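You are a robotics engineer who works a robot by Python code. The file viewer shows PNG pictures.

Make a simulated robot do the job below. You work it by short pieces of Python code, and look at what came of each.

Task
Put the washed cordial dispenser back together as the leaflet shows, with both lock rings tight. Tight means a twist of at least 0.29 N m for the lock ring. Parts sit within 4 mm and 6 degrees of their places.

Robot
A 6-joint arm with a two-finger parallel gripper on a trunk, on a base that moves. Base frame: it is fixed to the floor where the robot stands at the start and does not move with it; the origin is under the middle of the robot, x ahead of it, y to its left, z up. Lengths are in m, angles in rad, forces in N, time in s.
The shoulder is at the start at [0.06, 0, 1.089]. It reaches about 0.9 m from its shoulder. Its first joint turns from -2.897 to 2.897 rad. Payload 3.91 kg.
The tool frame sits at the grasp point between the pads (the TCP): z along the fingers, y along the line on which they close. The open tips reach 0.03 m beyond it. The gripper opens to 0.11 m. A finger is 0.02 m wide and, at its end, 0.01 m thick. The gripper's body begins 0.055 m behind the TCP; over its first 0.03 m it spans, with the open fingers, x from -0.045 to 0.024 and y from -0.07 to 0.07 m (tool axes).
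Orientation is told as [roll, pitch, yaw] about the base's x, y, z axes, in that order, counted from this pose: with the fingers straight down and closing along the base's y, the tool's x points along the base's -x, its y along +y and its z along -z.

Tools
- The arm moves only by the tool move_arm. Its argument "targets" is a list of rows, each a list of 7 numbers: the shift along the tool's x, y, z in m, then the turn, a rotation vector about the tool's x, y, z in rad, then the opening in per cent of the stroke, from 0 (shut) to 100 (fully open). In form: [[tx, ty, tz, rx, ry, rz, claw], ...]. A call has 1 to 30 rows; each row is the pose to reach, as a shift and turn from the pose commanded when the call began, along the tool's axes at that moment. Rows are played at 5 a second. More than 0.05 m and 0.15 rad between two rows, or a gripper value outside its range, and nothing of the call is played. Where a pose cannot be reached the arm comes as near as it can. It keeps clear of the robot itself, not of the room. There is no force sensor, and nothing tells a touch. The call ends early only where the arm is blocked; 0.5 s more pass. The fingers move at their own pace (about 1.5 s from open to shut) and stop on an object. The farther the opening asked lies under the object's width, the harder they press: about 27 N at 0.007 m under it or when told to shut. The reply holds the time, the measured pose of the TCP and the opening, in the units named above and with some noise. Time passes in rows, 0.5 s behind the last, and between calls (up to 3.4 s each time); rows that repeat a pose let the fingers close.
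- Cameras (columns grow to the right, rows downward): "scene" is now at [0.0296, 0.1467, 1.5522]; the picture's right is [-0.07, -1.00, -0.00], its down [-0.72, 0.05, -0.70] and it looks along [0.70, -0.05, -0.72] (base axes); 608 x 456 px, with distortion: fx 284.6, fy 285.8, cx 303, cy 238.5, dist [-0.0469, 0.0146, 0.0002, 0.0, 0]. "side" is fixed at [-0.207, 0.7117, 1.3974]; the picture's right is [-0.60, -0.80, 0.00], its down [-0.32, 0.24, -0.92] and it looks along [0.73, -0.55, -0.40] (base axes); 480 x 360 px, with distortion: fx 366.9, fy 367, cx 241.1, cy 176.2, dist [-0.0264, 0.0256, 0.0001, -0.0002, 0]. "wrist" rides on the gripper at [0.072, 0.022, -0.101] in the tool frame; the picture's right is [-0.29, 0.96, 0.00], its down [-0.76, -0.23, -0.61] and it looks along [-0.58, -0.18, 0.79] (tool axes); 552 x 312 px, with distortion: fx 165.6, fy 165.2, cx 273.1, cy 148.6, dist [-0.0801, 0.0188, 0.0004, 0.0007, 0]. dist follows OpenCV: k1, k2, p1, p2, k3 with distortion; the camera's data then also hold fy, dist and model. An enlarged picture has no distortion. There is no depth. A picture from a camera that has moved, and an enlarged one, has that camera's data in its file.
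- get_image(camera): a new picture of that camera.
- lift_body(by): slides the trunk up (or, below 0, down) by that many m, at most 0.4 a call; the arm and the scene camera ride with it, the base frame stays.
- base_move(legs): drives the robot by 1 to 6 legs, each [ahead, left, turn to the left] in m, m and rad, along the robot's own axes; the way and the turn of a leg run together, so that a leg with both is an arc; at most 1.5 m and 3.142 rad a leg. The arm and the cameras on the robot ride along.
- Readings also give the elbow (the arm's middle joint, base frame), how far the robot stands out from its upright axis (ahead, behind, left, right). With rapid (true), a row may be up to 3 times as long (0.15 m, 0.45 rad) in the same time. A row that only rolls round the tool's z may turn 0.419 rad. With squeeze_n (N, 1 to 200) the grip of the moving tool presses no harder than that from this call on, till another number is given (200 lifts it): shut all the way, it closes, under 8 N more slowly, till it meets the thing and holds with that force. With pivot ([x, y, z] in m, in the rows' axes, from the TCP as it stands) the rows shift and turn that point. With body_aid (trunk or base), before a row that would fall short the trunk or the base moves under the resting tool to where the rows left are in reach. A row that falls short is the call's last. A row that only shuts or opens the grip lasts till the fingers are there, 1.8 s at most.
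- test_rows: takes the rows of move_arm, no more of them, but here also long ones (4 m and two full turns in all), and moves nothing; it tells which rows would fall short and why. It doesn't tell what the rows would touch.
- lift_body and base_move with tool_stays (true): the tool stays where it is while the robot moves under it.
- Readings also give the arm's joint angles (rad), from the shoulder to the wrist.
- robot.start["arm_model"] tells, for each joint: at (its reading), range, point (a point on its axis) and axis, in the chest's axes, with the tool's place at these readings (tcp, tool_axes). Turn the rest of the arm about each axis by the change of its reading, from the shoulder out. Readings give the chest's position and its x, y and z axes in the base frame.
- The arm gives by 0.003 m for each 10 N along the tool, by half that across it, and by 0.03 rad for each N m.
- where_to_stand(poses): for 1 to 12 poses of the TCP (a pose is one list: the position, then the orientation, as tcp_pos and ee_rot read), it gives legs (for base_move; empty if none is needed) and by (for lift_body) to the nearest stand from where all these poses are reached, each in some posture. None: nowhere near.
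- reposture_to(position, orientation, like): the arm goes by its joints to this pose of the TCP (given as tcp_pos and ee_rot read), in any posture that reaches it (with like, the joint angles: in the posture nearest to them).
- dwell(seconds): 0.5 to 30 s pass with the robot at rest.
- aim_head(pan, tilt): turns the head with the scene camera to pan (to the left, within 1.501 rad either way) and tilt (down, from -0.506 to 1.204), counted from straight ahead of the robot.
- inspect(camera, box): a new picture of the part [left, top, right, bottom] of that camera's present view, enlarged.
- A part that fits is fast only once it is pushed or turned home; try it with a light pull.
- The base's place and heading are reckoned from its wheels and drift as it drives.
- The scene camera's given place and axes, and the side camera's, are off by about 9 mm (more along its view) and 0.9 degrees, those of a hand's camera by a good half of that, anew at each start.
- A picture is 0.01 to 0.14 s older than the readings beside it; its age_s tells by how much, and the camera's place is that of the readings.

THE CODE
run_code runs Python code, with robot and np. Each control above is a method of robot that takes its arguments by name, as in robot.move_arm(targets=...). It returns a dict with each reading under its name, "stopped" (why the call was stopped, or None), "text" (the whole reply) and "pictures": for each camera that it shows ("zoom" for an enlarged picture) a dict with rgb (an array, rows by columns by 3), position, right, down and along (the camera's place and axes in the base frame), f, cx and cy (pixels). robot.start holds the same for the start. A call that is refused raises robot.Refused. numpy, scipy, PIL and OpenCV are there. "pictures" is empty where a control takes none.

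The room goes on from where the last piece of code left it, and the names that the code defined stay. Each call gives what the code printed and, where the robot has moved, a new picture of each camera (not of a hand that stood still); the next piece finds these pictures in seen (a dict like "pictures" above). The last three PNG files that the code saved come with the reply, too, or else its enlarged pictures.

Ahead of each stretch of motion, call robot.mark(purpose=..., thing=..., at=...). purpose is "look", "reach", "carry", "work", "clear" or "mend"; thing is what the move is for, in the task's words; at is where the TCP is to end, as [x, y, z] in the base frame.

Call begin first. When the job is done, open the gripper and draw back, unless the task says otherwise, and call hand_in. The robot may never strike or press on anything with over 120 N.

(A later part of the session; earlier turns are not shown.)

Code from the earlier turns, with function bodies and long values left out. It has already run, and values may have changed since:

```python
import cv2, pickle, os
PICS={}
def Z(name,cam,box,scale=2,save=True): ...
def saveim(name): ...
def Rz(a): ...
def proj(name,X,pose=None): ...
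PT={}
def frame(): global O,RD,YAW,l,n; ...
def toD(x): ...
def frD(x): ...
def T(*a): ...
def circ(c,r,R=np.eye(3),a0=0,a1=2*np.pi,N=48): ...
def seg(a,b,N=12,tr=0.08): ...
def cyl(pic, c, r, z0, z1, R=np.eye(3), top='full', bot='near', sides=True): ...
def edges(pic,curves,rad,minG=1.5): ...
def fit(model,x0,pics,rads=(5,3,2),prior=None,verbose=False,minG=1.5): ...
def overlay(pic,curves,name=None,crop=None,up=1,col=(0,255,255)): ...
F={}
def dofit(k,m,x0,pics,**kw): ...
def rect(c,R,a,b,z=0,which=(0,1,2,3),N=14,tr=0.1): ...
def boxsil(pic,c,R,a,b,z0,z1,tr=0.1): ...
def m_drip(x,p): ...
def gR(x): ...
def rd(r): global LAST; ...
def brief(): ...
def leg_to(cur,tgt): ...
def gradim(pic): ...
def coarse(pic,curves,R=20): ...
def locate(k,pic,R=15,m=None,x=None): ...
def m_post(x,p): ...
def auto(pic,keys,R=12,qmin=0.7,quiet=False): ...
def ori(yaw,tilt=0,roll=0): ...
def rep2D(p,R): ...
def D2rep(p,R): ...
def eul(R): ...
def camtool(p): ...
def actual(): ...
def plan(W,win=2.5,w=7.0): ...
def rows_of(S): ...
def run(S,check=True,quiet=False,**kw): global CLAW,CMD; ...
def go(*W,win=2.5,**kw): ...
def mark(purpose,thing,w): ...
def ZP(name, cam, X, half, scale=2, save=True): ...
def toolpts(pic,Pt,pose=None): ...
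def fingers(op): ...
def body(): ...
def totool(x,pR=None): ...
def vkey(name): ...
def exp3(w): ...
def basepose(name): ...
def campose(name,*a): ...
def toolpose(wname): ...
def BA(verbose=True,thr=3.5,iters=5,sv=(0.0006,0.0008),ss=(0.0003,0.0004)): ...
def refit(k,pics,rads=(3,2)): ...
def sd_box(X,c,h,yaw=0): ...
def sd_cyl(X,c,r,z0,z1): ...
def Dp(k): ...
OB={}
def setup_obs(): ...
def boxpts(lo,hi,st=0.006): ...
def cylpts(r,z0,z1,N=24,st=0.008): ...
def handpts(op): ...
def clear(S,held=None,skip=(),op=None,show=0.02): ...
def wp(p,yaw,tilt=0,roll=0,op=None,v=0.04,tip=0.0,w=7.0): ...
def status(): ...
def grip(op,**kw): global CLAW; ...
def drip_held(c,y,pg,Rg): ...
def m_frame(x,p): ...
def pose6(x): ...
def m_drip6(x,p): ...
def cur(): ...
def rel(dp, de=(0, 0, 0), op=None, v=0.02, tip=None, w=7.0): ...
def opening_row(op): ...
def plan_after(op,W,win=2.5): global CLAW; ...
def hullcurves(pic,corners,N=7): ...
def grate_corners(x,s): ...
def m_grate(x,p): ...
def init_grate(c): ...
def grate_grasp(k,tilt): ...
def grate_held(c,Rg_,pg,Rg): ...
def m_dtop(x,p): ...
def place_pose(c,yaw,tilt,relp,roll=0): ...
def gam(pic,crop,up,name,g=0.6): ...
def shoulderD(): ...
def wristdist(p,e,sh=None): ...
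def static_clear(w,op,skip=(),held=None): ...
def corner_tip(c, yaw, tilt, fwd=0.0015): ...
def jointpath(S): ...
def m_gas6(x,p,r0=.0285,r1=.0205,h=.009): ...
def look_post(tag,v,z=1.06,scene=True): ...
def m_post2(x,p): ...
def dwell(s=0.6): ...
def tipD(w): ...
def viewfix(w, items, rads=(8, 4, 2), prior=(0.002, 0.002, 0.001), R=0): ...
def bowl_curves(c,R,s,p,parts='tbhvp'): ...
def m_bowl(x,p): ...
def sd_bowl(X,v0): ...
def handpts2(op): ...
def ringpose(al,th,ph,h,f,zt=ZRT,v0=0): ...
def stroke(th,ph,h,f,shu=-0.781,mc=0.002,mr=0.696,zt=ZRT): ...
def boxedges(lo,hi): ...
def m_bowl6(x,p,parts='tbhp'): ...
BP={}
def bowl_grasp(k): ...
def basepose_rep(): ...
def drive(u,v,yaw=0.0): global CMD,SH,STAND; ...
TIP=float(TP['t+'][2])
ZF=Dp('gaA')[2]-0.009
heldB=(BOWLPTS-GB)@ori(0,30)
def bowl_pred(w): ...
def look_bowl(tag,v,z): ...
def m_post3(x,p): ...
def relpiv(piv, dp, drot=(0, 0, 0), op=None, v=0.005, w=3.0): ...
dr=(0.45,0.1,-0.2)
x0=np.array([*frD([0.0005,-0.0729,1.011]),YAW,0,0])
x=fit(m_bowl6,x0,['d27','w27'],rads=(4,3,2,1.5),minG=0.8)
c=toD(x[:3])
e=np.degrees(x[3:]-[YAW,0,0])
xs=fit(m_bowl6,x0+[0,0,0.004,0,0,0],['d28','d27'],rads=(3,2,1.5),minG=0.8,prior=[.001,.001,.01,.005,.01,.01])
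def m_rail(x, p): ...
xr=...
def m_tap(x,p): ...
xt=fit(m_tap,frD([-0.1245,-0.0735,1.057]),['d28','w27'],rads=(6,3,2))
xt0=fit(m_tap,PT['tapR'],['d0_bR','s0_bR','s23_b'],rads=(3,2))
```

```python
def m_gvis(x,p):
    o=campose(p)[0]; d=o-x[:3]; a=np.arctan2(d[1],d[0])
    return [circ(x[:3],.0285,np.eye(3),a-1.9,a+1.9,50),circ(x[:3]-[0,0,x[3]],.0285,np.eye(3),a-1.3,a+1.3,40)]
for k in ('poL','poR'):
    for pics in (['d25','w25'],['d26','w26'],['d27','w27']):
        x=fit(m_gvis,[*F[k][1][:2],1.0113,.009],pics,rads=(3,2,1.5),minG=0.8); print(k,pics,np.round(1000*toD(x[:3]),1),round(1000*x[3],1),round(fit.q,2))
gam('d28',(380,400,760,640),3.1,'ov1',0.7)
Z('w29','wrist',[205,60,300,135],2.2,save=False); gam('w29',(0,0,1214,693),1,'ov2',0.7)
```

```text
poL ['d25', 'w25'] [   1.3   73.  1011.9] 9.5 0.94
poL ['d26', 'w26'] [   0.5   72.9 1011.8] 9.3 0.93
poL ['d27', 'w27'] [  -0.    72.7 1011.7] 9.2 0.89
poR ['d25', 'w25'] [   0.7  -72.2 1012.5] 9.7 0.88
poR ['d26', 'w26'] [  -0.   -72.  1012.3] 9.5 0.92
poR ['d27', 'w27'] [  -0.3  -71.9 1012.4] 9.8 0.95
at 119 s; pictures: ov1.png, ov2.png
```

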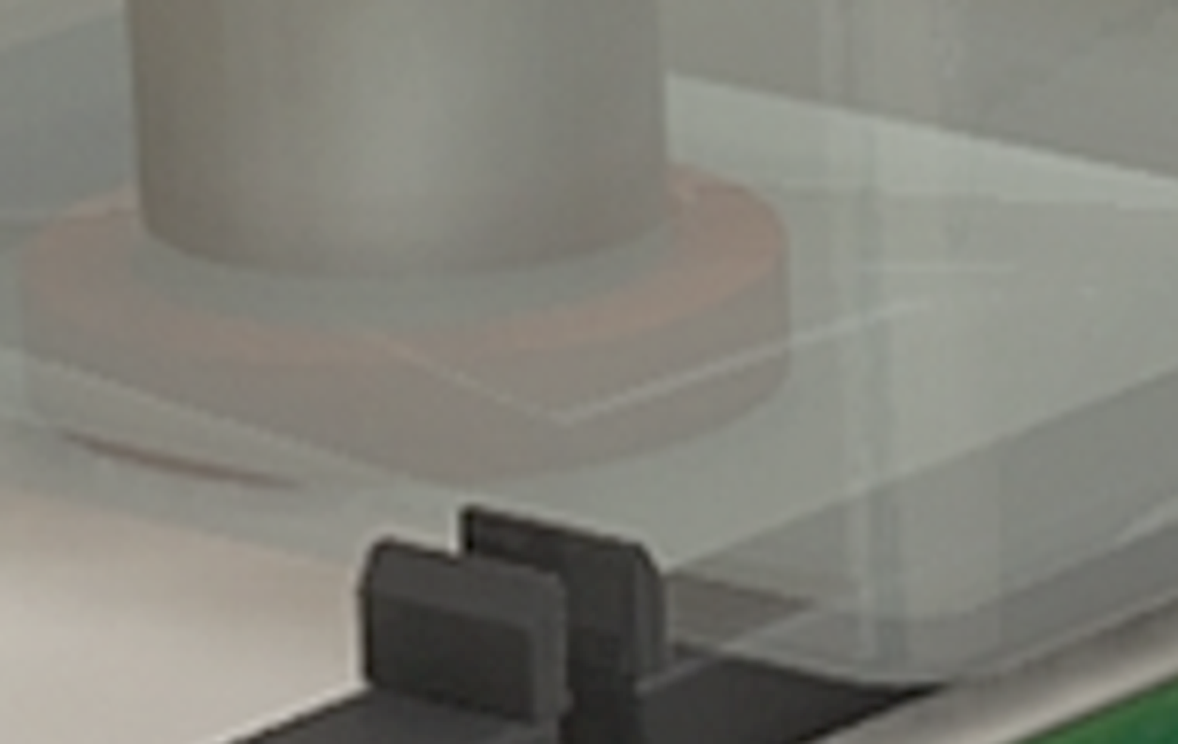

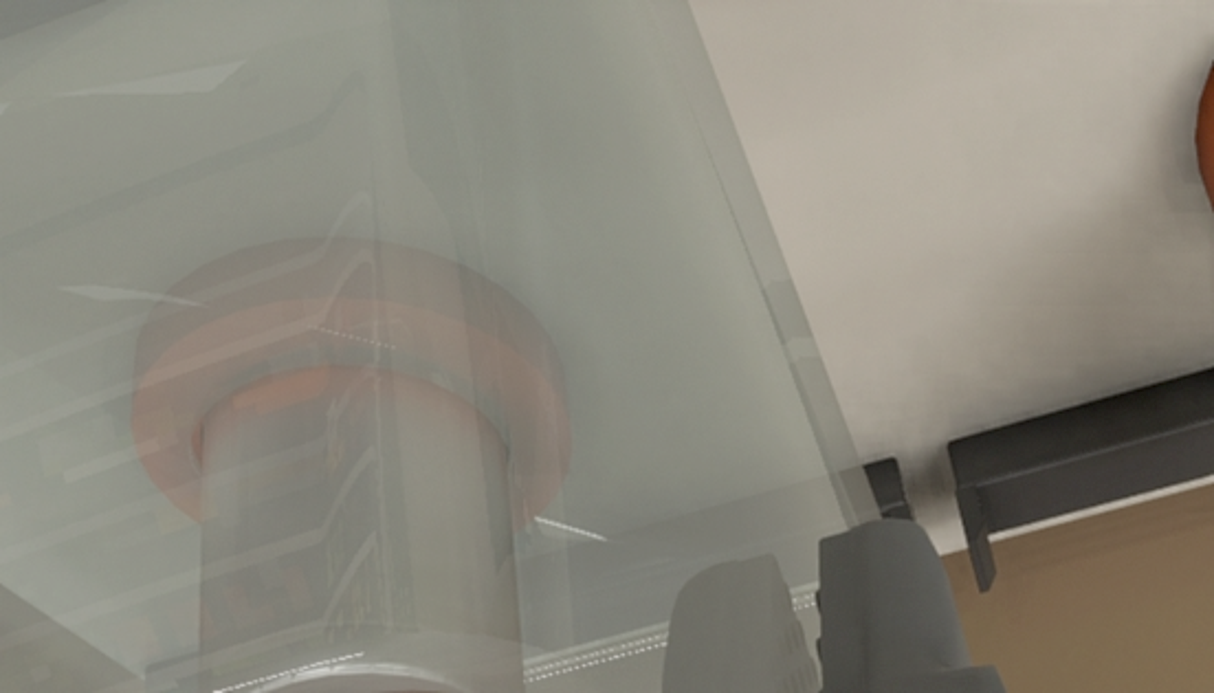

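```python
def shift_between(a,b,box):
    s=PICS[a]['scale']; x0,y0,x1,y1=[int(v/s) for v in box]
    A=cv2.cvtColor(PICS[a]['rgb'],cv2.COLOR_RGB2GRAY).astype(np.float32)[y0:y1,x0:x1]; B=cv2.cvtColor(PICS[b]['rgb'],cv2.COLOR_RGB2GRAY).astype(np.float32)
    M=np.array([[1,0,x0],[0,1,y0]],np.float32); r=cv2.matchTemplate(B,A,cv2.TM_CCOEFF_NORMED); _,_,_,loc=cv2.minMaxLoc(r); M[:,2]=loc
    _,M=cv2.findTransformECC(A,B,M,cv2.MOTION_TRANSLATION,(3,100,1e-6),None,3); return (M[:,2]-[x0,y0])
mark('work','bowl',rel([0,0.7,-4]))
go(rel([0,0.7,-4.5],v=0.002),win=1.0)
Z('d30','side',PICS['d28']['box'],2.5,save=False)
mmpx=1000*np.linalg.norm(frD([-0.125,-0.073,1.05])-campose('d28')[0])/PICS['d28']['f']
print('tap shift mm',shift_between('d28','d30',(860,340,1010,600))*mmpx,'finger',shift_between('d28','d30',(320,220,470,360))*mmpx,'gasket L',shift_between('d28','d30',(20,600,220,740))*mmpx)
```

```text
t 119.7 stop None tipD [ -25.3   -8.4 1074.9] eul [ 0.57 30.17 -0.41] cam-cmd [-2.8 -2.3 14.1] read-cmd [-5.4 -2.1 14.4] deg [-0.14 -0.25 -0.37] open 0.0031 q [0.164, 1.14, 0.0, 0.496, 0.101, 0.99, -0.211] trunk 0.003
tap shift mm [-0.0418 -0.1312] finger [-0.1158  0.0808] gasket L [-0.0055 -0.0279]
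at 120 s; pictures: scene, wrist, side, 320_zoom.png
```

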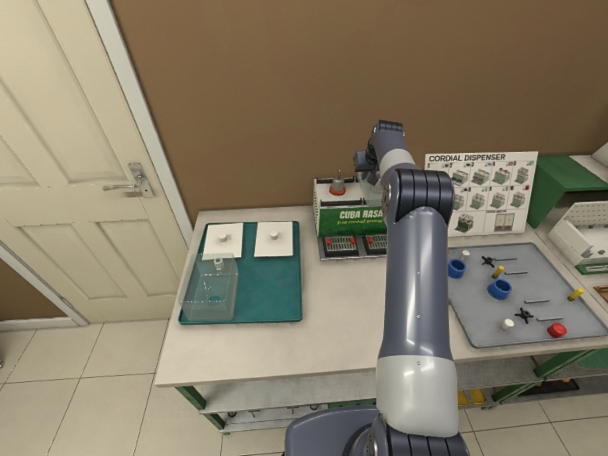

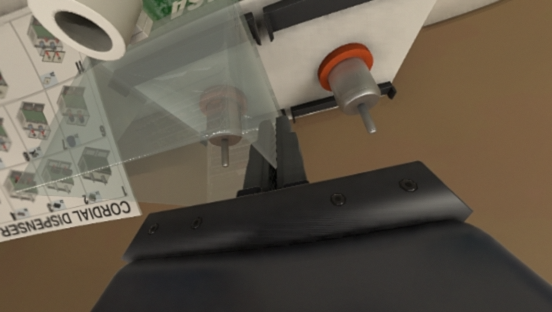

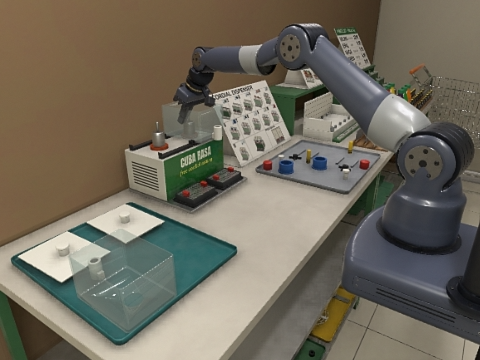

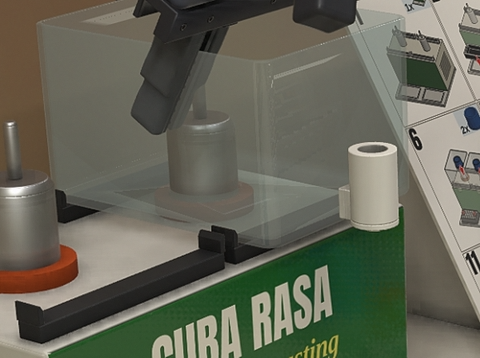

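```python
BIAS=np.array([-3.0,-0.8,0.6])*1e-3
ZRIM=1.1165
def sd_bowl0(Y):   # bowl frame, origin at the hole's underside
    d2=sd_box(Y*[1,1,0],[-0.0195,0,0],[0.085,0.065,1]); shell=np.abs(d2+0.0015)-0.0015
    q=np.stack([shell,np.abs(Y[:,2]-0.05175)-0.05175],1); w=np.linalg.norm(np.maximum(q,0),axis=1)+np.minimum(q.max(1),0)
    return np.minimum(w,sd_cyl(Y,[-0.125,0],0.0135,0,0.045))
c=toD(BP['L'][:3]); yw=np.degrees(BP['L'][3]-YAW)
OB['bowlL']=lambda X,c=c,yw=yw:sd_bowl0((X-c)@Rz(np.radians(yw)))
OB['setR']=lambda X:sd_bowl0(X-[0.0003,-0.0732,1.013])
g,yw=bowl_grasp('L')
w=rel([0,0,11.5]); S0=[(np.concatenate([w['p'],w['e']]),0.)]*1
mark('clear','bowl',rel([-20,0,90]))
k=S0[0][0]; p_,e_=cur()
S=[(np.concatenate([(p_+k[:3])/2,k[3:]]),0.),(k,0.),(k,24/1.1)]
run(S,quiet=True)
S=plan([rel([-8,0,30],v=0.025),rel([-45,10,62],v=0.035),wp([-0.20,0.14,1.17],60,30,w=8),wp(g+[-0.02,-0.04,0.11],160,30,w=8,op=30),wp(g+[0,0,0.07],yw,30,v=0.03),wp(g,yw,30,v=0.02)])
d=clear(S); er=jointpath(S)
mark('reach','bowl',wp(g,yw,30))
assert d>0.004 and er<1e-4 and run(S)
ZP('d31','side',[-0.03,-0.073,1.05],50,2.5,save=False); ZP('s31','scene',[-0.03,-0.073,1.05],56,save=False); Z('w31','wrist',[120,0,430,180],2.2,save=False)
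x=fit(m_bowl6,[*frD([0.0003,-0.073,1.013]),YAW,0,0],['d31','s31'],rads=(3,2,1.5),minG=0.8); print('set bowl',np.round(1000*toD(x[:3]),1),np.degrees(x[3:]-[YAW,0,0]),fit.q)
overlay('s31',m_bowl6(x,'s31'),'ov1',col=(255,0,0)); overlay('w31',m_bowl6(BP['L'],'w31','tbh'),'ov2',col=(255,0,0))
```

```text
rows 31 near: {'fing-bowlL': (np.float64(12.7), 29), 'fing-setR': (np.float64(0.1), 3), 'body-bowlL': (np.float64(18.1), 30)}
joint min [-0.5   0.72  0.    0.39  0.1   0.97 -2.62] max [ 0.16  1.43  0.    1.07  0.54  1.85 -0.21] step [0.05 0.09 0.   0.13 0.08 0.07 0.17] err 0.0
Traceback (most recent call last):
  File "code71", line 20, in <module>
    assert d>0.004 and er<1e-4 and run(S)
           ^^^^^^^^^^^^^^^^^^^^^^^^^^^^^^
AssertionError
at 121 s; pictures: scene, wrist, side
```

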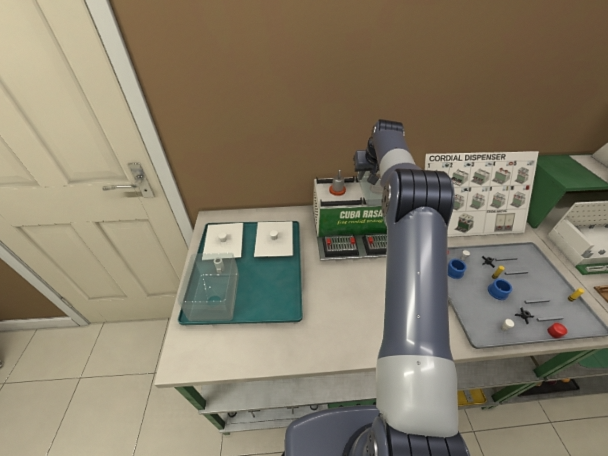

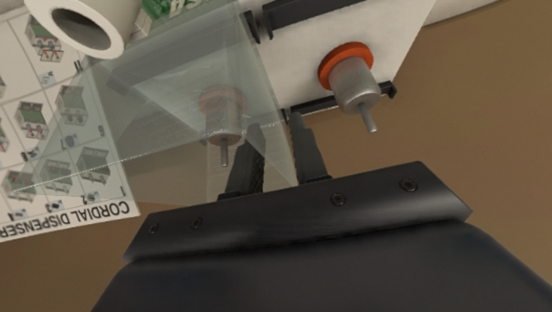

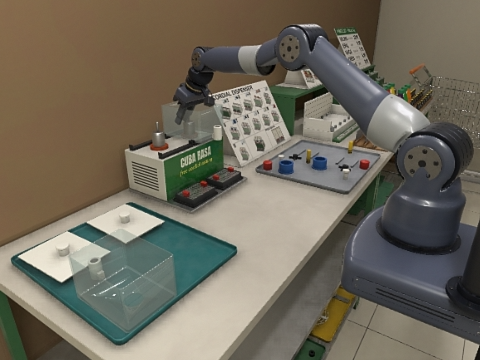

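```python
S=plan([rel([-35,0,68],v=0.03),wp([-0.20,0.13,1.18],60,30,w=8),wp(g+[-0.02,-0.04,0.11],160,30,w=8,op=30),wp(g+[0,0,0.07],yw,30,v=0.03),wp(g,yw,30,v=0.022)])
d=clear(S); er=jointpath(S)
mark('reach','bowl',wp(g,yw,30))
assert d>0.004 and er<1e-4 and run(S)
ZP('d31','side',[-0.03,-0.073,1.05],50,2.5,save=False); ZP('s31','scene',[-0.03,-0.073,1.05],56,save=False); Z('w31','wrist',[120,0,430,180],2.2,save=False)
x=fit(m_bowl6,[*frD([0.0003,-0.073,1.013]),YAW,0,0],['d31','s31'],rads=(3,2,1.5),minG=0.8); print('set bowl',np.round(1000*toD(x[:3]),1),np.degrees(x[3:]-[YAW,0,0]),fit.q)
overlay('s31',m_bowl6(x,'s31'),'ov1',col=(255,0,0)); overlay('w31',m_bowl6(BP['L'],'w31','tbh'),'ov2',col=(255,0,0))
```

```text
rows 31 near: {'fing-bowlL': (np.float64(12.7), 29), 'fing-setR': (np.float64(5.0), 3), 'body-bowlL': (np.float64(18.1), 30)}
joint min [-0.5   0.71  0.    0.39  0.1   0.99 -2.62] max [ 0.17  1.43  0.    1.05  0.54  1.85 -0.21] step [0.05 0.09 0.   0.13 0.07 0.06 0.16] err 0.0
t 127.8 stop None tipD [-309.6  426.4  917.8] eul [177.89  30.04   0.08] cam-cmd [-4.6 -0.2  0.4] read-cmd [-2.3 -0.   0.9] deg [-0.07  0.04 -0.2 ] open 0.03 q [-0.499, 1.412, 0.0, 0.414, 0.26, 1.772, -2.621] trunk 0.003
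set bowl [  -2.2  -70.2 1014.4] [0.2272 0.6086 0.1143] 0.6916058394160584
at 128 s; pictures: scene, wrist, side, ov1.png, ov2.png
```

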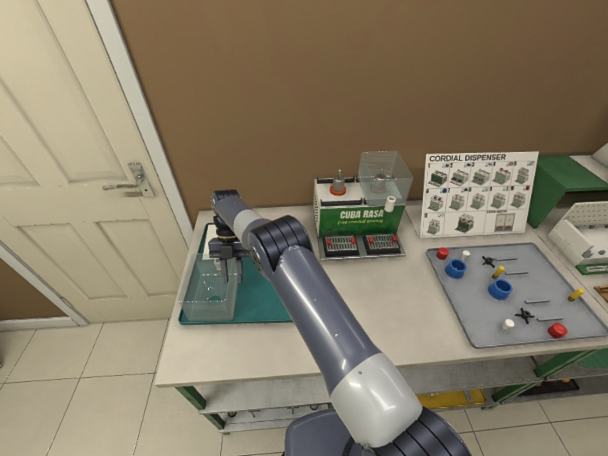

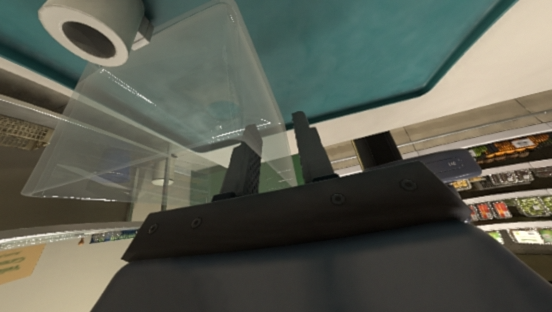

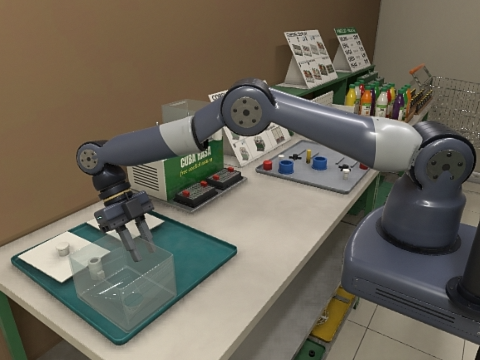

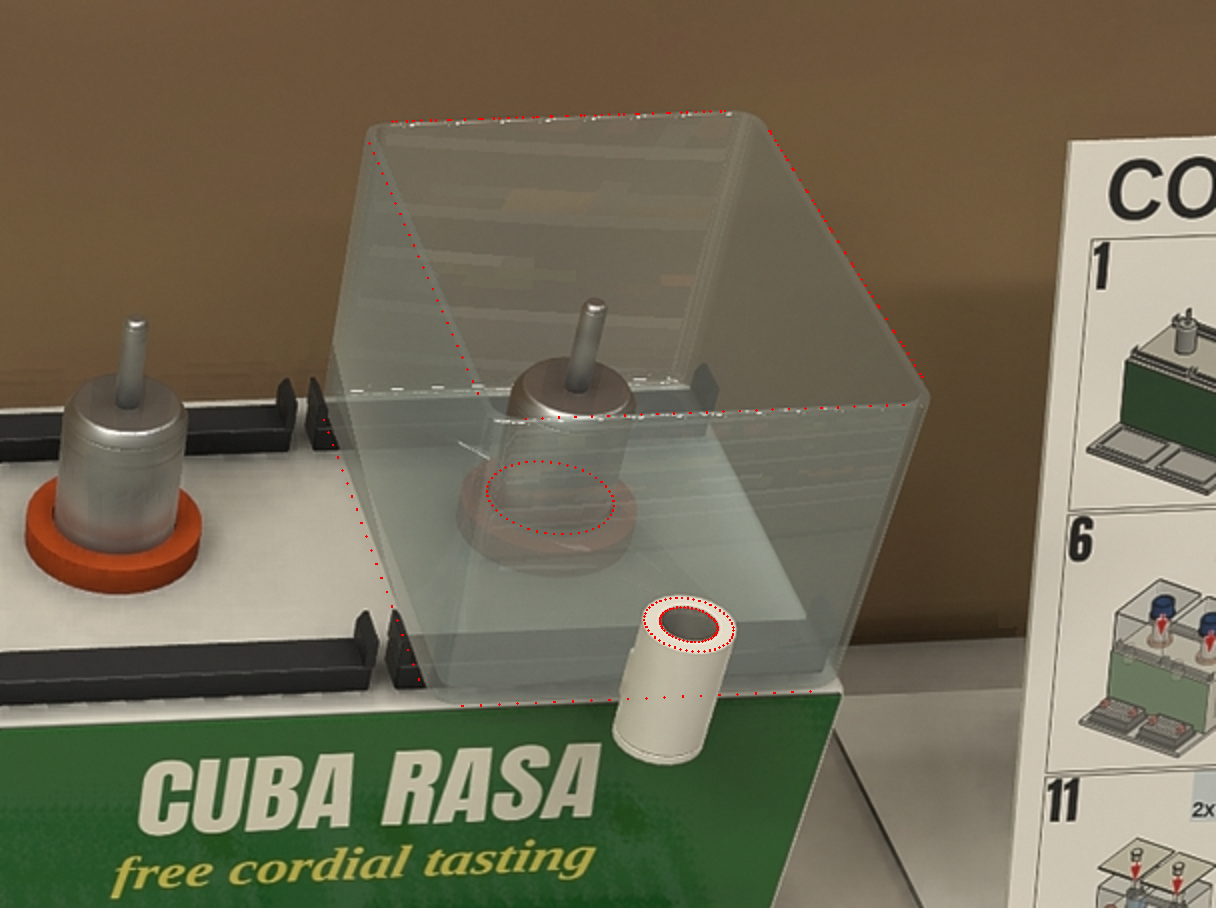

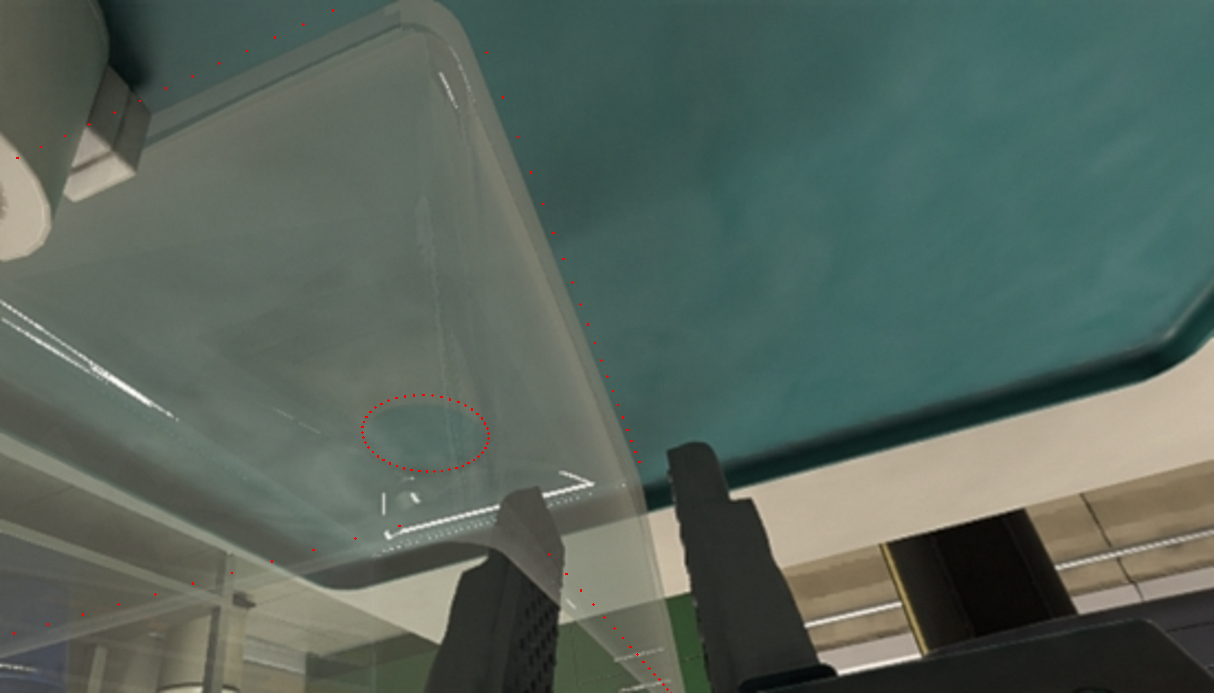

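```python
pg,Rg=grip(0); assert 0.0005<LAST['opening']<0.006
Z('w32','wrist',[20,0,360,200],2.2,save=False)
x0=bowl_pred('w32'); x=fit(lambda x,p:m_bowl6(x,p,'hp'),x0,['w32'],rads=(10,6,3,2),minG=0.8,prior=[.003,.003,.001,.003,.003,.003]); pt,Rt=toolpose('w32'); relB2=pose6(x).T@(pt-x[:3]); print('rel',np.round(1000*relB2,1),fit.q)
x0=bowl_pred('w26'); x=fit(lambda x,p:m_bowl6(x,p,'p'),x0,['w26'],rads=(10,6,3,2),minG=0.8,prior=[.003,.003,.001,.003,.003,.003]); pt,Rt=toolpose('w26'); print('rel first',np.round(1000*pose6(x).T@(pt-x[:3]),1),fit.q)
OB.pop('bowlL',None)
pP=np.array([0.0007,0.0731,1.0125])+np.array([-0.0385,0.0636,0.083])
S=plan([rel([0,0,25],v=0.012),wp([-0.32,0.36,1.06],165,30),wp([-0.33,0.25,1.15],105,30,w=7.5),wp([-0.22,0.15,1.19],12,30,w=7.5),wp(pP+[-0.05,0.003,0.092],0,30),wp(pP+[0,0,0.087],0,30,v=0.02),wp(pP+[0,0,0.051],0,30,v=0.012)])
d=clear(S,heldB,skip=(('held','table'),),op=0.003); er=jointpath(S)
mark('carry','bowl',wp(pP,0,30)); assert d>0.003 and er<1e-4 and run(S)
look_bowl('33',0.073,1.085)
viewfix('w33',[(m_post3,F['poL'][1])],rads=(5,3,1.5))
x0=bowl_pred('w33'); x=fit(m_bowl6,x0,['d33','w33'],rads=(6,4,2,1.5),minG=0.8); c=toD(x[:3]); e=np.degrees(x[3:]-[YAW,0,0]); print(np.round(1000*c,1),np.round(1000*toD(x0[:3]),1),e,fit.q)
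overlay('d33',m_bowl6(x,'d33'),'ov1',col=(255,0,0)); overlay('w33',m_bowl6(x,'w33')+m_post3(F['poL'][1],'w33'),'ov2',col=(255,0,0))
```

```text
t 128.5 stop None tipD [-309.7  426.4  917.9] eul [177.92  30.09   0.02] cam-cmd [-4.6 -0.2  0.4] read-cmd [-2.2  0.   0.9] deg [-0.02  0.09 -0.2 ] open 0.0029 q [-0.499, 1.414, 0.0, 0.414, 0.26, 1.772, -2.621] trunk 0.003
rel [-41.   62.3  80.9] 0.8733333333333333
rel first [-37.4  61.9  81.1] 0.8372093023255814
rows 37 near: {'held-posts': (np.float64(4.4), 36), 'held-setR': (np.float64(17.1), 36)}
joint min [-0.5   0.48  0.    0.36 -0.03  0.81 -2.62] max [-0.02  1.42  0.    1.39  0.56  1.79  0.06] step [0.04 0.11 0.   0.18 0.09 0.07 0.18] err 0.0
t 136.8 stop None tipD [ -23.5  135.7 1124.6] eul [-0.04 29.95 -0.06] cam-cmd [-1.9 -1.8  1.6] read-cmd [-2.2 -1.   2.4] deg [-0.05  0.05 -0.07] open 0.0029 q [-0.059, 1.082, 0.0, 0.454, -0.03, 1.082, 0.059] trunk 0.003
view shift [0.9 0.1 0. ] 0.74
[   4.    71.8 1063.8] [   4.1   72.1 1064.1] [-0.3278  0.4449  0.3558] 0.7468581687612208
at 137 s; pictures: scene, wrist, side, ov1.png, ov2.png
```

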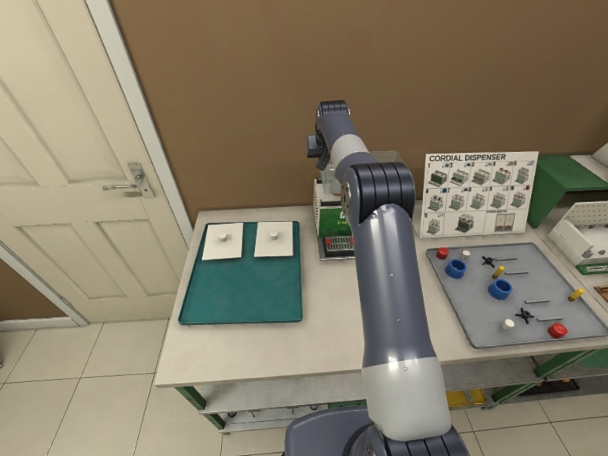

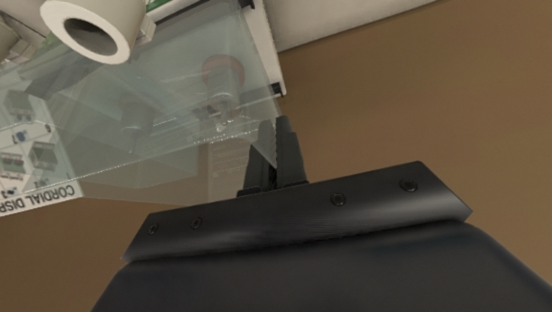

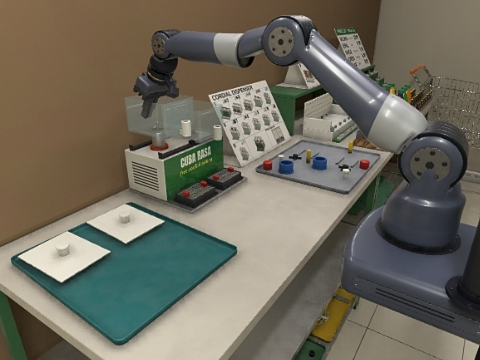

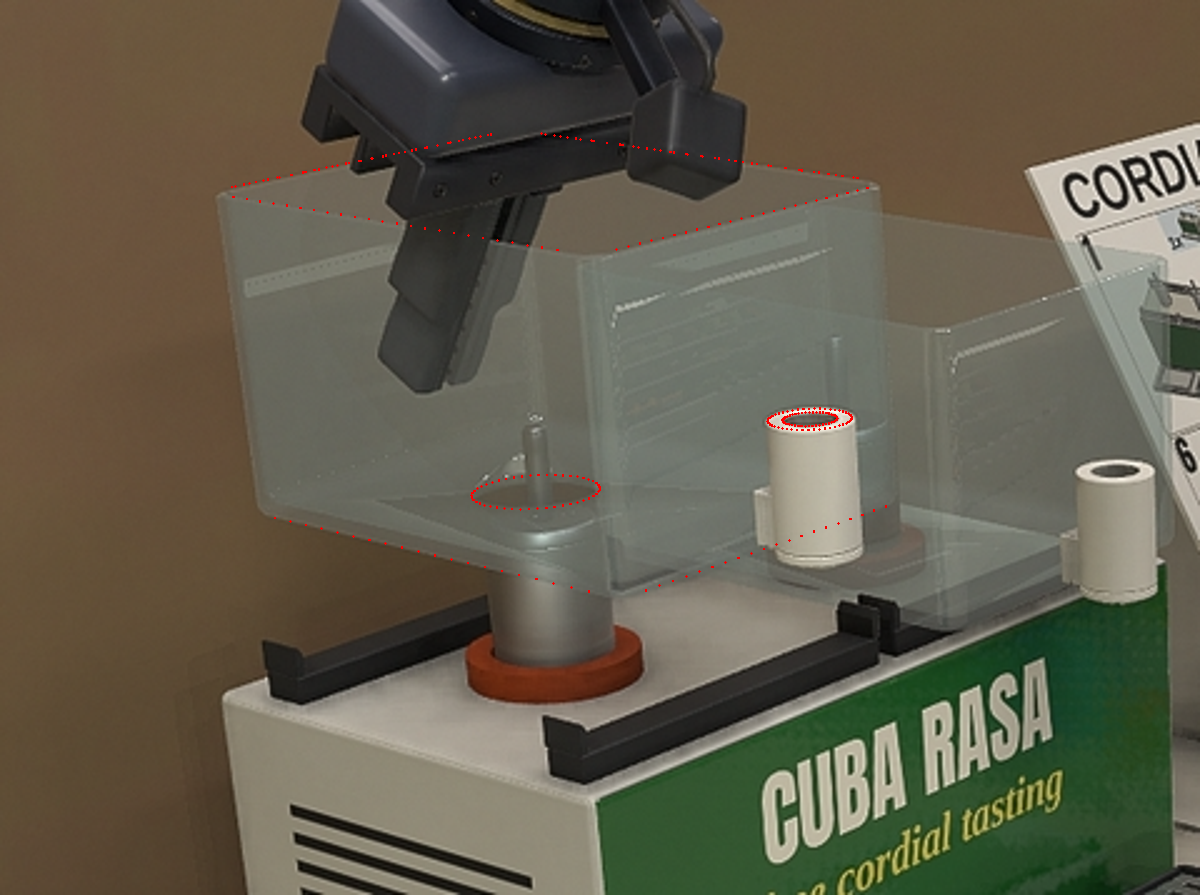

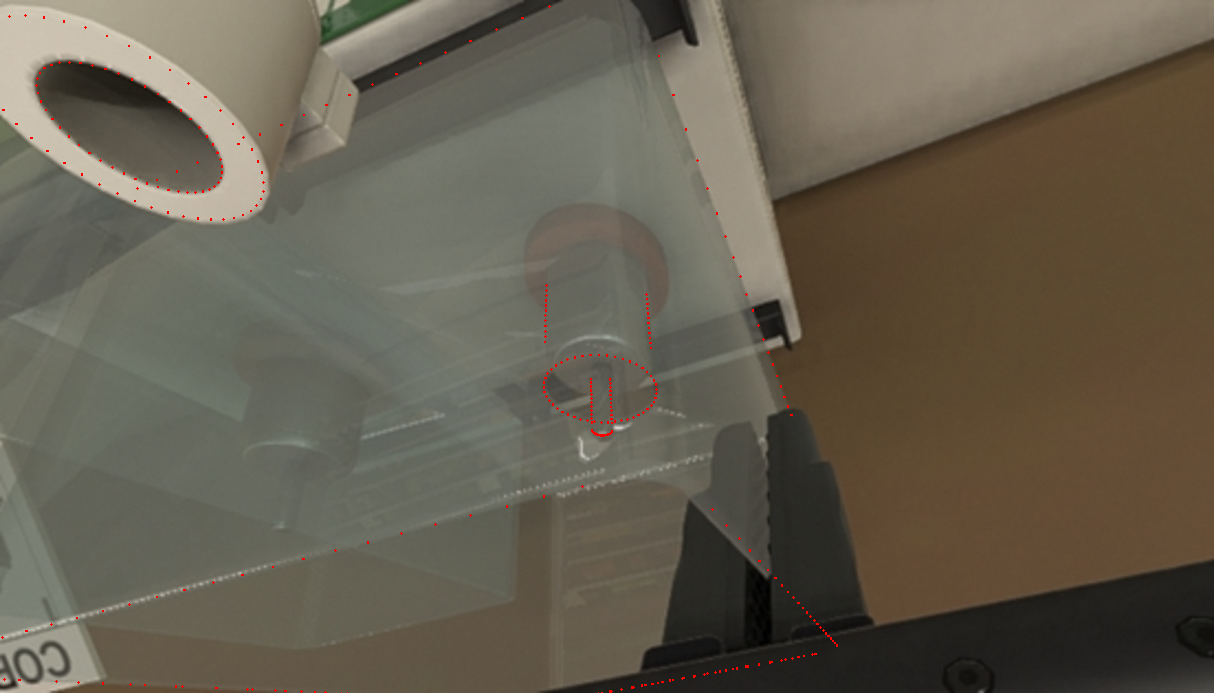

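```python
dl=(Dp('poL')-c)*1000; dr=(-e[0],-e[1]*0.7,-e[2]*0.7); print(dl,dr)
go(relpiv(c,[dl[0],dl[1]*0.8,-1],dr,v=0.003),relpiv(c,[dl[0],dl[1]*0.8,-14],dr,v=0.003),relpiv(c,[dl[0],dl[1]*0.6,-39],dr,v=0.006),relpiv(c,[dl[0],dl[1]*0.6,-54.0],dr,v=0.004),win=1.5)
look_bowl('34',0.073,1.05)
viewfix('w34',[(m_post3,F['poL'][1])],rads=(4,2,1.5))
x0=np.array([*frD([0.0007,0.0731,1.013]),YAW,0,0]); x=fit(m_bowl6,x0,['d34','w34'],rads=(4,3,2,1.5),minG=0.8); c=toD(x[:3]); e=np.degrees(x[3:]-[YAW,0,0]); print(np.round(1000*c,1),e,fit.q)
ZP('d34b','side',[-0.05,0.05,1.035],44,2.5)
```

```text
[ -3.3038   1.3625 -61.5948] (np.float64(0.32776057263884506), np.float64(-0.311447797383033), np.float64(-0.24904195403589882))
t 140.0 stop None tipD [ -27.7  139.1 1075.4] eul [ 0.16 30.29 -0.29] cam-cmd [-2.1  0.7  6.8] read-cmd [-3.2 -1.6  6. ] deg [-0.01  0.02 -0.32] open 0.0029 q [-0.061, 1.087, 0.0, 0.595, -0.037, 0.927, 0.068] trunk 0.003
view shift [ 2.8 -4.  -3.2] 0.89
[   1.4   70.9 1013.3] [-1.0236  0.2637  0.2092] 0.685370741482966
at 140 s; pictures: scene, wrist, side, d34b.png
```

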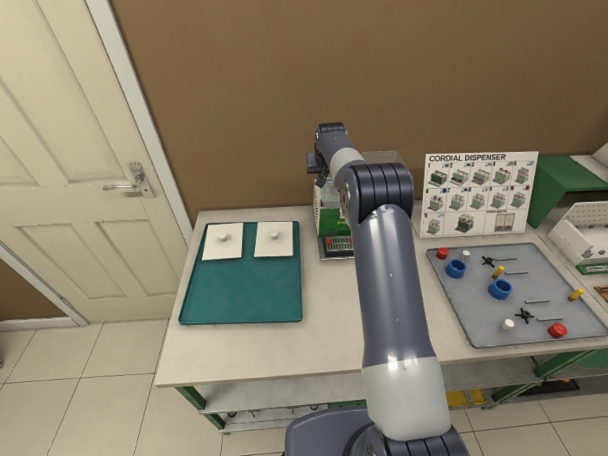

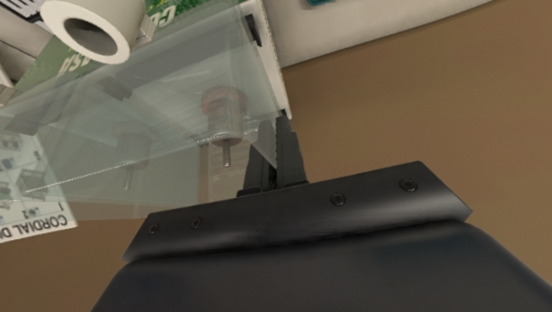

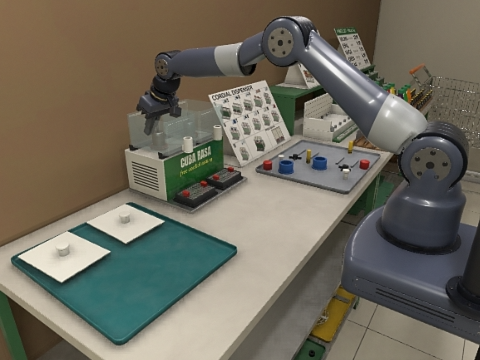

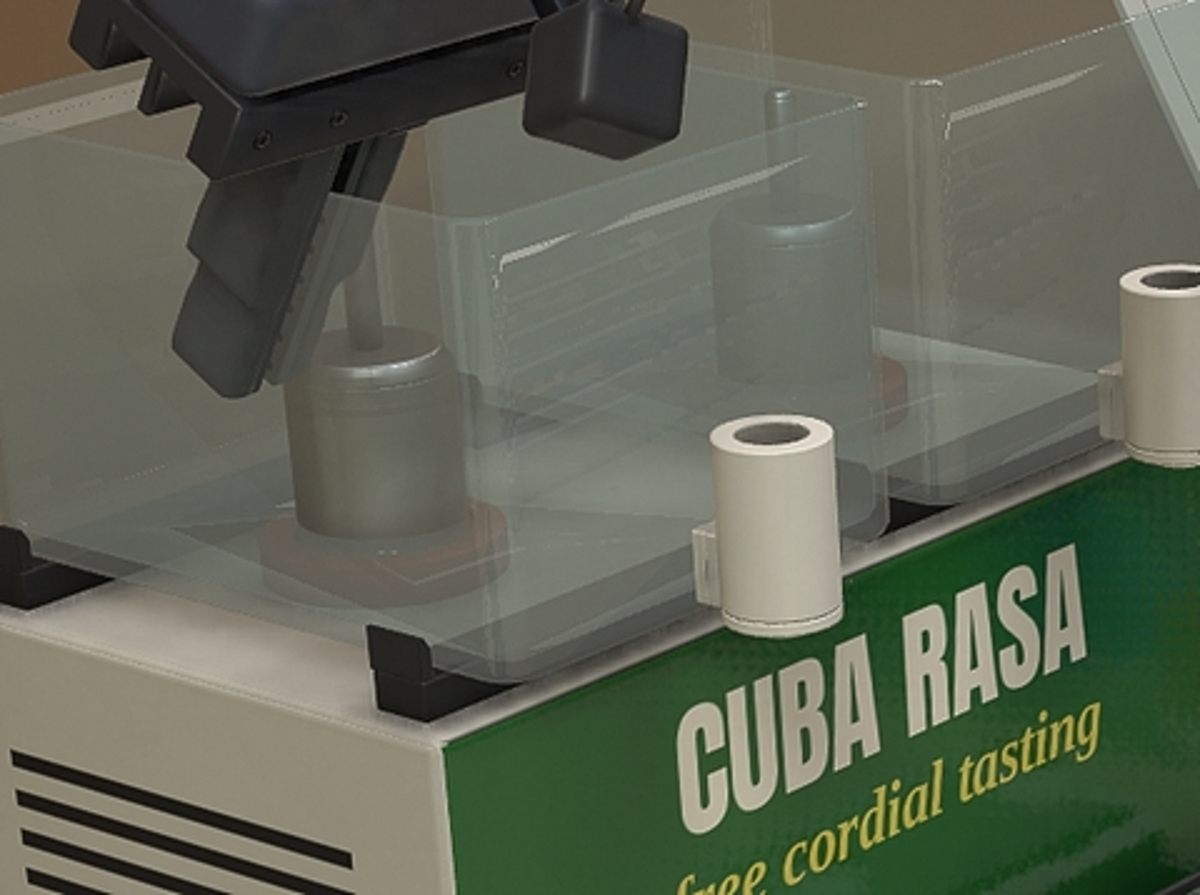

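```python
pt,Rt=toolpose('w15'); xc,e_=T('d15',(1102.7,170.7),'s15',(617,535)); CAMC=(xc-pt)@Rt; print('camera box centre',np.round(1000*CAMC,1),e_)
def sph(c,r,N=80):
    i=np.arange(N)+.5; ph=np.arccos(1-2*i/N); th=np.pi*(1+5**.5)*i; return np.asarray(c)+r*np.stack([np.cos(th)*np.sin(ph),np.sin(th)*np.sin(ph),np.cos(ph)],1)
def handpts(op):
    H={}; z0=TIP
    f=np.concatenate([boxpts([-.01,op/2,z0-.028],[.01,op/2+.010,z0],0.004),boxpts([-.011,op/2,z0-.085],[.011,op/2+.0145,z0-.028])]); H['fing']=np.concatenate([f,f*[1,-1,1]])
    H['body']=np.concatenate([boxpts([-.045,-.0557,z0-.122],[.024,.0557,z0-.085],0.004),cylpts(.04,-.17,-.095),cylpts(.055,-.25,-.17)])
    H['cam']=np.concatenate([sph(CAMC,0.019),seg(CAMC,[0.03,0.008,-0.125],8,0)])
    return H
def poly(c,a,ph,R=np.eye(3),n=12,idx=None):
    r=a/np.cos(np.pi/n); V=[np.asarray(c)+R@np.array([r*np.cos(ph+(i+.5)*2*np.pi/n),r*np.sin(ph+(i+.5)*2*np.pi/n),0]) for i in range(n+1)]
    return [seg(V[i],V[i+1],7,0.06) for i in (range(n) if idx is None else idx)]
def m_ring12(x,p): return poly(x[:3],x[4],x[3])+[circ(x[:3],.0205)]
RP={}
for k in ('riA','riB'):
    best=None
    for ph in (0,10,20):
        x=fit(m_ring12,[*F[k][1][:3],YAW+np.radians(ph),.0256],['s0_t1','d0_t1','s1_t','s23_t'],rads=(2,1.5))
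        if best is None or fit.q>best[0]: best=(fit.q,x)
        print(k,np.round(1000*toD(x[:3]),1),round(np.degrees(x[3]-YAW)%30,1),round(1000*x[4],2),round(fit.q,3))
    RP[k]=best[1]
overlay('s0_t1',m_ring12(RP['riA'],0)+m_ring12(RP['riB'],0),'ov1',crop=(280,200,1060,580),up=1.5,col=(255,255,0))
OB['setL']=lambda X:sd_bowl0(X-[0.0007,0.0731,1.0134]); OB['setR']=lambda X:sd_bowl0(X-[0.0003,-0.073,1.0134])
ZRT=1.051
def spinR(th,psi,az=0): return ori(az,th)@Rz(-np.radians(psi))   # psi>0 = anticlockwise from above
for th in (27,28,30):
    for dep in (0.009,0.012):
        out=[]
        for psi in (-45,-33,-20,-10,0,10,20,33,45):
            R=spinR(th,psi); p=np.array([0,0.073,ZRT-dep])-R[:,2]*TIP; H=handpts(0.066)
            out.append([round(1000*min(OB[o](p+H[h]@R.T).min() for o in ('setL','setR')),1) for h in ('body','cam')])
        print(th,dep,np.array(out).T.tolist(),round(np.linalg.norm(p-R[:,2]*0.205-[-0.784,0,1.1465]),4))
```

```text
camera box centre [  80.4   24.3 -120.8] [1.5, 1.5]
riA [-272.  -293.5  891.5] 2.9 26.11 0.97
riA [-272.  -293.5  891.6] 11.3 26.08 0.998
riA [-272.  -293.5  891.6] 15.6 26.12 0.994
riB [-360.8 -399.8  891.7] 4.7 26.13 0.994
riB [-360.8 -399.9  891.7] 7.6 26.1 0.994
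riB [-360.8 -399.8  891.7] 16.8 26.16 0.943
27 0.009 [[-1.2, -1.0, 1.6, 3.1, 6.2, 2.9, 1.4, -0.8, -1.0], [21.1, 14.7, 15.5, 18.6, 21.0, 22.7, 23.2, 21.7, 17.9]] 0.6904
27 0.012 [[-1.4, -1.0, 0.8, 3.1, 6.2, 2.9, 0.9, -0.8, -1.4], [18.1, 11.9, 13.4, 16.8, 19.7, 21.7, 22.2, 20.0, 16.3]] 0.6899
28 0.009 [[-1.2, -1.0, 1.6, 3.1, 6.2, 2.9, 1.4, -0.8, -1.0], [19.3, 13.6, 15.2, 18.5, 21.4, 23.3, 23.9, 21.8, 18.0]] 0.6866
28 0.012 [[-1.2, -1.2, 0.7, 3.1, 6.2, 2.9, 0.9, -1.4, -1.0], [16.3, 11.1, 13.4, 17.0, 20.4, 22.7, 22.9, 20.3, 16.8]] 0.6862
30 0.009 [[-1.4, -1.0, 1.5, 3.1, 6.2, 2.9, 1.4, -0.8, -1.4], [16.1, 12.4, 15.6, 19.2, 22.9, 25.2, 25.3, 22.6, 18.9]] 0.6791
30 0.012 [[-1.4, -1.2, 0.1, 3.1, 6.2, 2.9, 0.1, -1.4, -1.4], [13.2, 9.8, 13.9, 18.4, 21.9, 24.4, 24.6, 21.8, 17.4]] 0.6787
at 140 s; pictures: ov1.png
```

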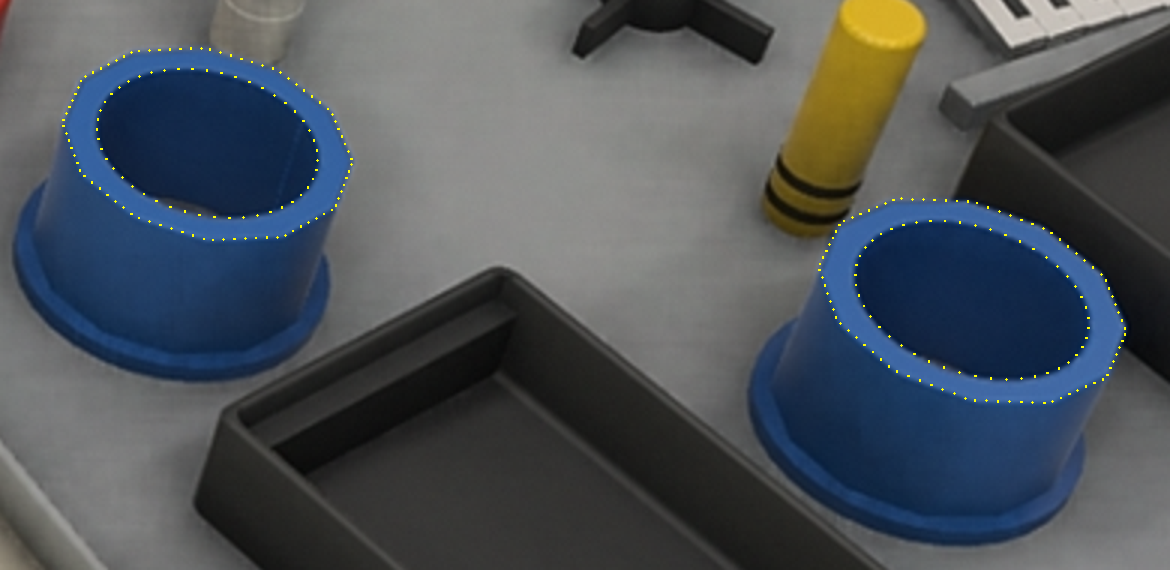

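```python
AP=0.0259
def turnR(al,be,th):
    z=ori(be,th)[:,2]; e=np.array([-np.sin(np.radians(al)),np.cos(np.radians(al)),0]); y=e-np.array([0,0,1])*(e@z)/z[2]; y/=np.linalg.norm(y)
    return np.array([np.cross(y,z),y,z]).T
def overlap(R,tip,al):
    # deepest point of each pad's tip edge under the ring top, within the flat
    f=np.array([np.cos(np.radians(al)),np.sin(np.radians(al)),0]); ey=R[:,1]; half=AP/np.hypot(ey[0],ey[1]); out=[]
    for s in (1,-1):
        X=tip+ey*half*s+np.linspace(-.0092,.0092,21)[:,None]*R[:,0]; m=np.abs(X@f)<=0.0069
        out.append(-(X[m,2]).min() if m.any() else -1)
    return out
HB=handpts(0.066); HBb=np.concatenate([boxpts([-.045,-.0557,TIP-.11],[.024,.0557,TIP-.085],0.002),HB['cam']])
def evalpose(al,be,th,h,f=0.0,v0=0.073,sh=(-0.784,0,1.1465)):
    R=turnR(al,be,th); t=np.array([np.cos(np.radians(al)),np.sin(np.radians(al)),0])*f; ov=min(overlap(R,t,al)); t[2]-=h-ov
    p=t+[0,v0,ZRT]-R[:,2]*TIP
    return sd_bowl0(p+HBb@R.T-[0,v0,1.0134]).min(),np.linalg.norm(p-R[:,2]*0.205-np.array(sh)),np.degrees(np.arcsin(R[2,1])),t[2]
for h in (0.006,0.008,0.010):
    print('h',h)
    for al in (0,10,20,25,30,35,45):
        best=None
        for be in np.arange(-4,al+4,2.):
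            for th in (27,28,29,30):
                c,r,ph,dz=evalpose(al,be,th,h); r2=evalpose(-al,-be,th,h)[1]
                if max(r,r2)<0.691 and (best is None or c>best[0]): best=(c,be,th,max(r,r2),ph,dz)
        print('  ',al,np.round([best[0]*1000,best[1],best[2],best[3],best[4],best[5]*1000],3))
```

```text
h 0.006
   0 [ 6.3    0.    28.     0.688  0.    -2.545]
   10 [ 3.993 -2.    29.     0.684 -6.574 -5.518]
   20 [ 2.33   0.    27.     0.691 -9.886 -7.42 ]
   25 [  2.409   2.     27.      0.691 -11.26   -8.14 ]
   30 [  1.927   6.     28.      0.689 -12.203  -8.516]
   35 [  2.106   8.     28.      0.689 -13.571  -9.259]
   45 [ -1.121  12.     29.      0.688 -16.799 -10.954]
h 0.008
   0 [ 6.3    0.    28.     0.687  0.    -4.545]
   10 [ 3.735 -2.    28.     0.687 -6.308 -7.504]
   20 [ 1.36   0.    27.     0.69  -9.886 -9.42 ]
   25 [  0.751   2.     27.      0.691 -11.26  -10.14 ]
   30 [ -0.064   4.     28.      0.687 -13.121 -11.012]
   35 [  0.714   8.     28.      0.689 -13.571 -11.259]
   45 [ -1.121  12.     29.      0.688 -16.799 -12.954]
h 0.01
   0 [ 6.3    0.    27.     0.691  0.    -6.659]
   10 [ 3.259 -2.    27.     0.691 -6.047 -9.494]
   20 [  0.334   0.     27.      0.69   -9.886 -11.42 ]
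   25 [ -0.392   2.     27.      0.69  -11.26  -12.14 ]
   30 [ -0.957   6.     28.      0.688 -12.203 -12.516]
   35 [ -0.756   8.     28.      0.689 -13.571 -13.259]
   45 [ -0.586  12.     28.      0.691 -16.15  -14.717]
at 140 s; pictures: none, as the robot has not moved
```

```python
def phase_scan(k,pics,x=None):
    x=RP[k].copy() if x is None else x.copy(); sc=[]
    for ph in np.arange(0,30,1.):
        y=x.copy(); y[3]=YAW+np.radians(ph); tot=0
        for p in pics:
            cv=poly(y[:3],y[4],y[3]); U,Nn,G=edges(p,cv,2); uv=(proj(p,np.concatenate(cv))+0.5)/PICS[p]['scale']-0.5; r=np.sum((uv-U)*Nn,1); tot+=np.sum(np.minimum(r*r,1)*G)
        sc.append(tot)
    sc=np.array(sc); c=np.sum(sc*np.exp(2j*np.pi*np.arange(30)/30)); return (np.angle(-c)/(2*np.pi)*30)%30,round(abs(c)/sc.sum(),3)
for k in ('riA','riB'): print(k,[np.round(phase_scan(k,[p]),2).tolist() for p in ('s0_t1','s1_t','s23_t')])
phA=phase_scan('riA',['s0_t1','s1_t','s23_t'])[0]; phB=phase_scan('riB',['s0_t1','s1_t','s23_t'])[0]; print(phA,phB)
w=rel([0,0,4.5]); k=np.concatenate([w['p'],w['e']])
mark('clear','bowl',rel([-35,0,72]))
run([(k,0.),(k,24/1.1)],quiet=True)
cA=toD(RP['riA'][:3]); yA=phA-30; gA=cA-[0,0,0.008]
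base0=rep2D([*LAST['chest position'][:2],0],np.eye(3))[0]; dB=np.array([-0.8445,0.0,0])-base0; print(base0,dB)
S=plan([rel([-35,0,68],v=0.03),wp([-0.21,0.06,1.15],-5,29,op=68),wp(gA+[-0.02,0.03,0.13]-dB,yA,28,tip=TIP),wp(gA+[0,0,0.055]-dB,yA,28,tip=TIP,v=0.03)])
d=clear(S); er=jointpath(S)
mark('reach','lock ring',wp(gA,yA,28,tip=TIP))
assert d>0.004 and er<1e-4 and run(S)
ZP('s35','scene',[-0.03,0,1.04],62,save=False); ZP('d35','side',[-0.03,0,1.05],60,2.5,save=False)
drive(-0.8445,0.0); status()
ZP('s36','scene',[-0.03,0,1.0],66); ZP('s36_b','scene',[-0.09,0.40,0.88],65); Z('w36','wrist',[130,0,450,190],2.2)
```

```text
riA [[12.18, 0.39], [10.64, 0.26], [12.77, 0.39]]
riB [[6.86, 0.33], [8.73, 0.26], [7.28, 0.33]]
12.13622481526554 7.386838760688026
[-0.843  0.105  0.   ] [-0.0015 -0.105   0.    ]
rows 18 near: {'fing-setL': (np.float64(8.6), 0)}
joint min [-0.06  0.57  0.    0.59 -0.04  0.35 -0.55] max [0.55 1.08 0.   1.55 0.35 0.96 0.07] step [0.07 0.09 0.   0.17 0.05 0.07 0.08] err 0.0
t 145.3 stop None tipD [-272.5 -187.8  938.6] eul [-17.93  28.14  -0.31] cam-cmd [-5.   0.   0.6] read-cmd [-5.8 -0.3  0.7] deg [-0.3  -0.05 -0.22] open 0.0674 q [0.553, 0.885, 0.0, 1.461, 0.344, 0.333, -0.546] trunk 0.003
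leg [0.0004447984382178595, -0.10490174499841771, 0.008025839728743045]
None [0.035  0.0085 0.3173] [ 0.0681 -0.0876  0.3286]
t 146.8 stop None tipD [-268.4 -286.4  938.6] eul [-17.35  28.02  -0.2 ] cam-cmd [-4.8 -3.5  0.6] read-cmd [-5.8 -3.8  2. ] deg [-0.17  0.04 -0.22] open 0.0674 q [0.553, 0.887, 0.0, 1.457, 0.351, 0.339, -0.552] trunk 0.003
at 147 s; pictures: scene, wrist, side, s36.png, s36_b.png, w36.png
```

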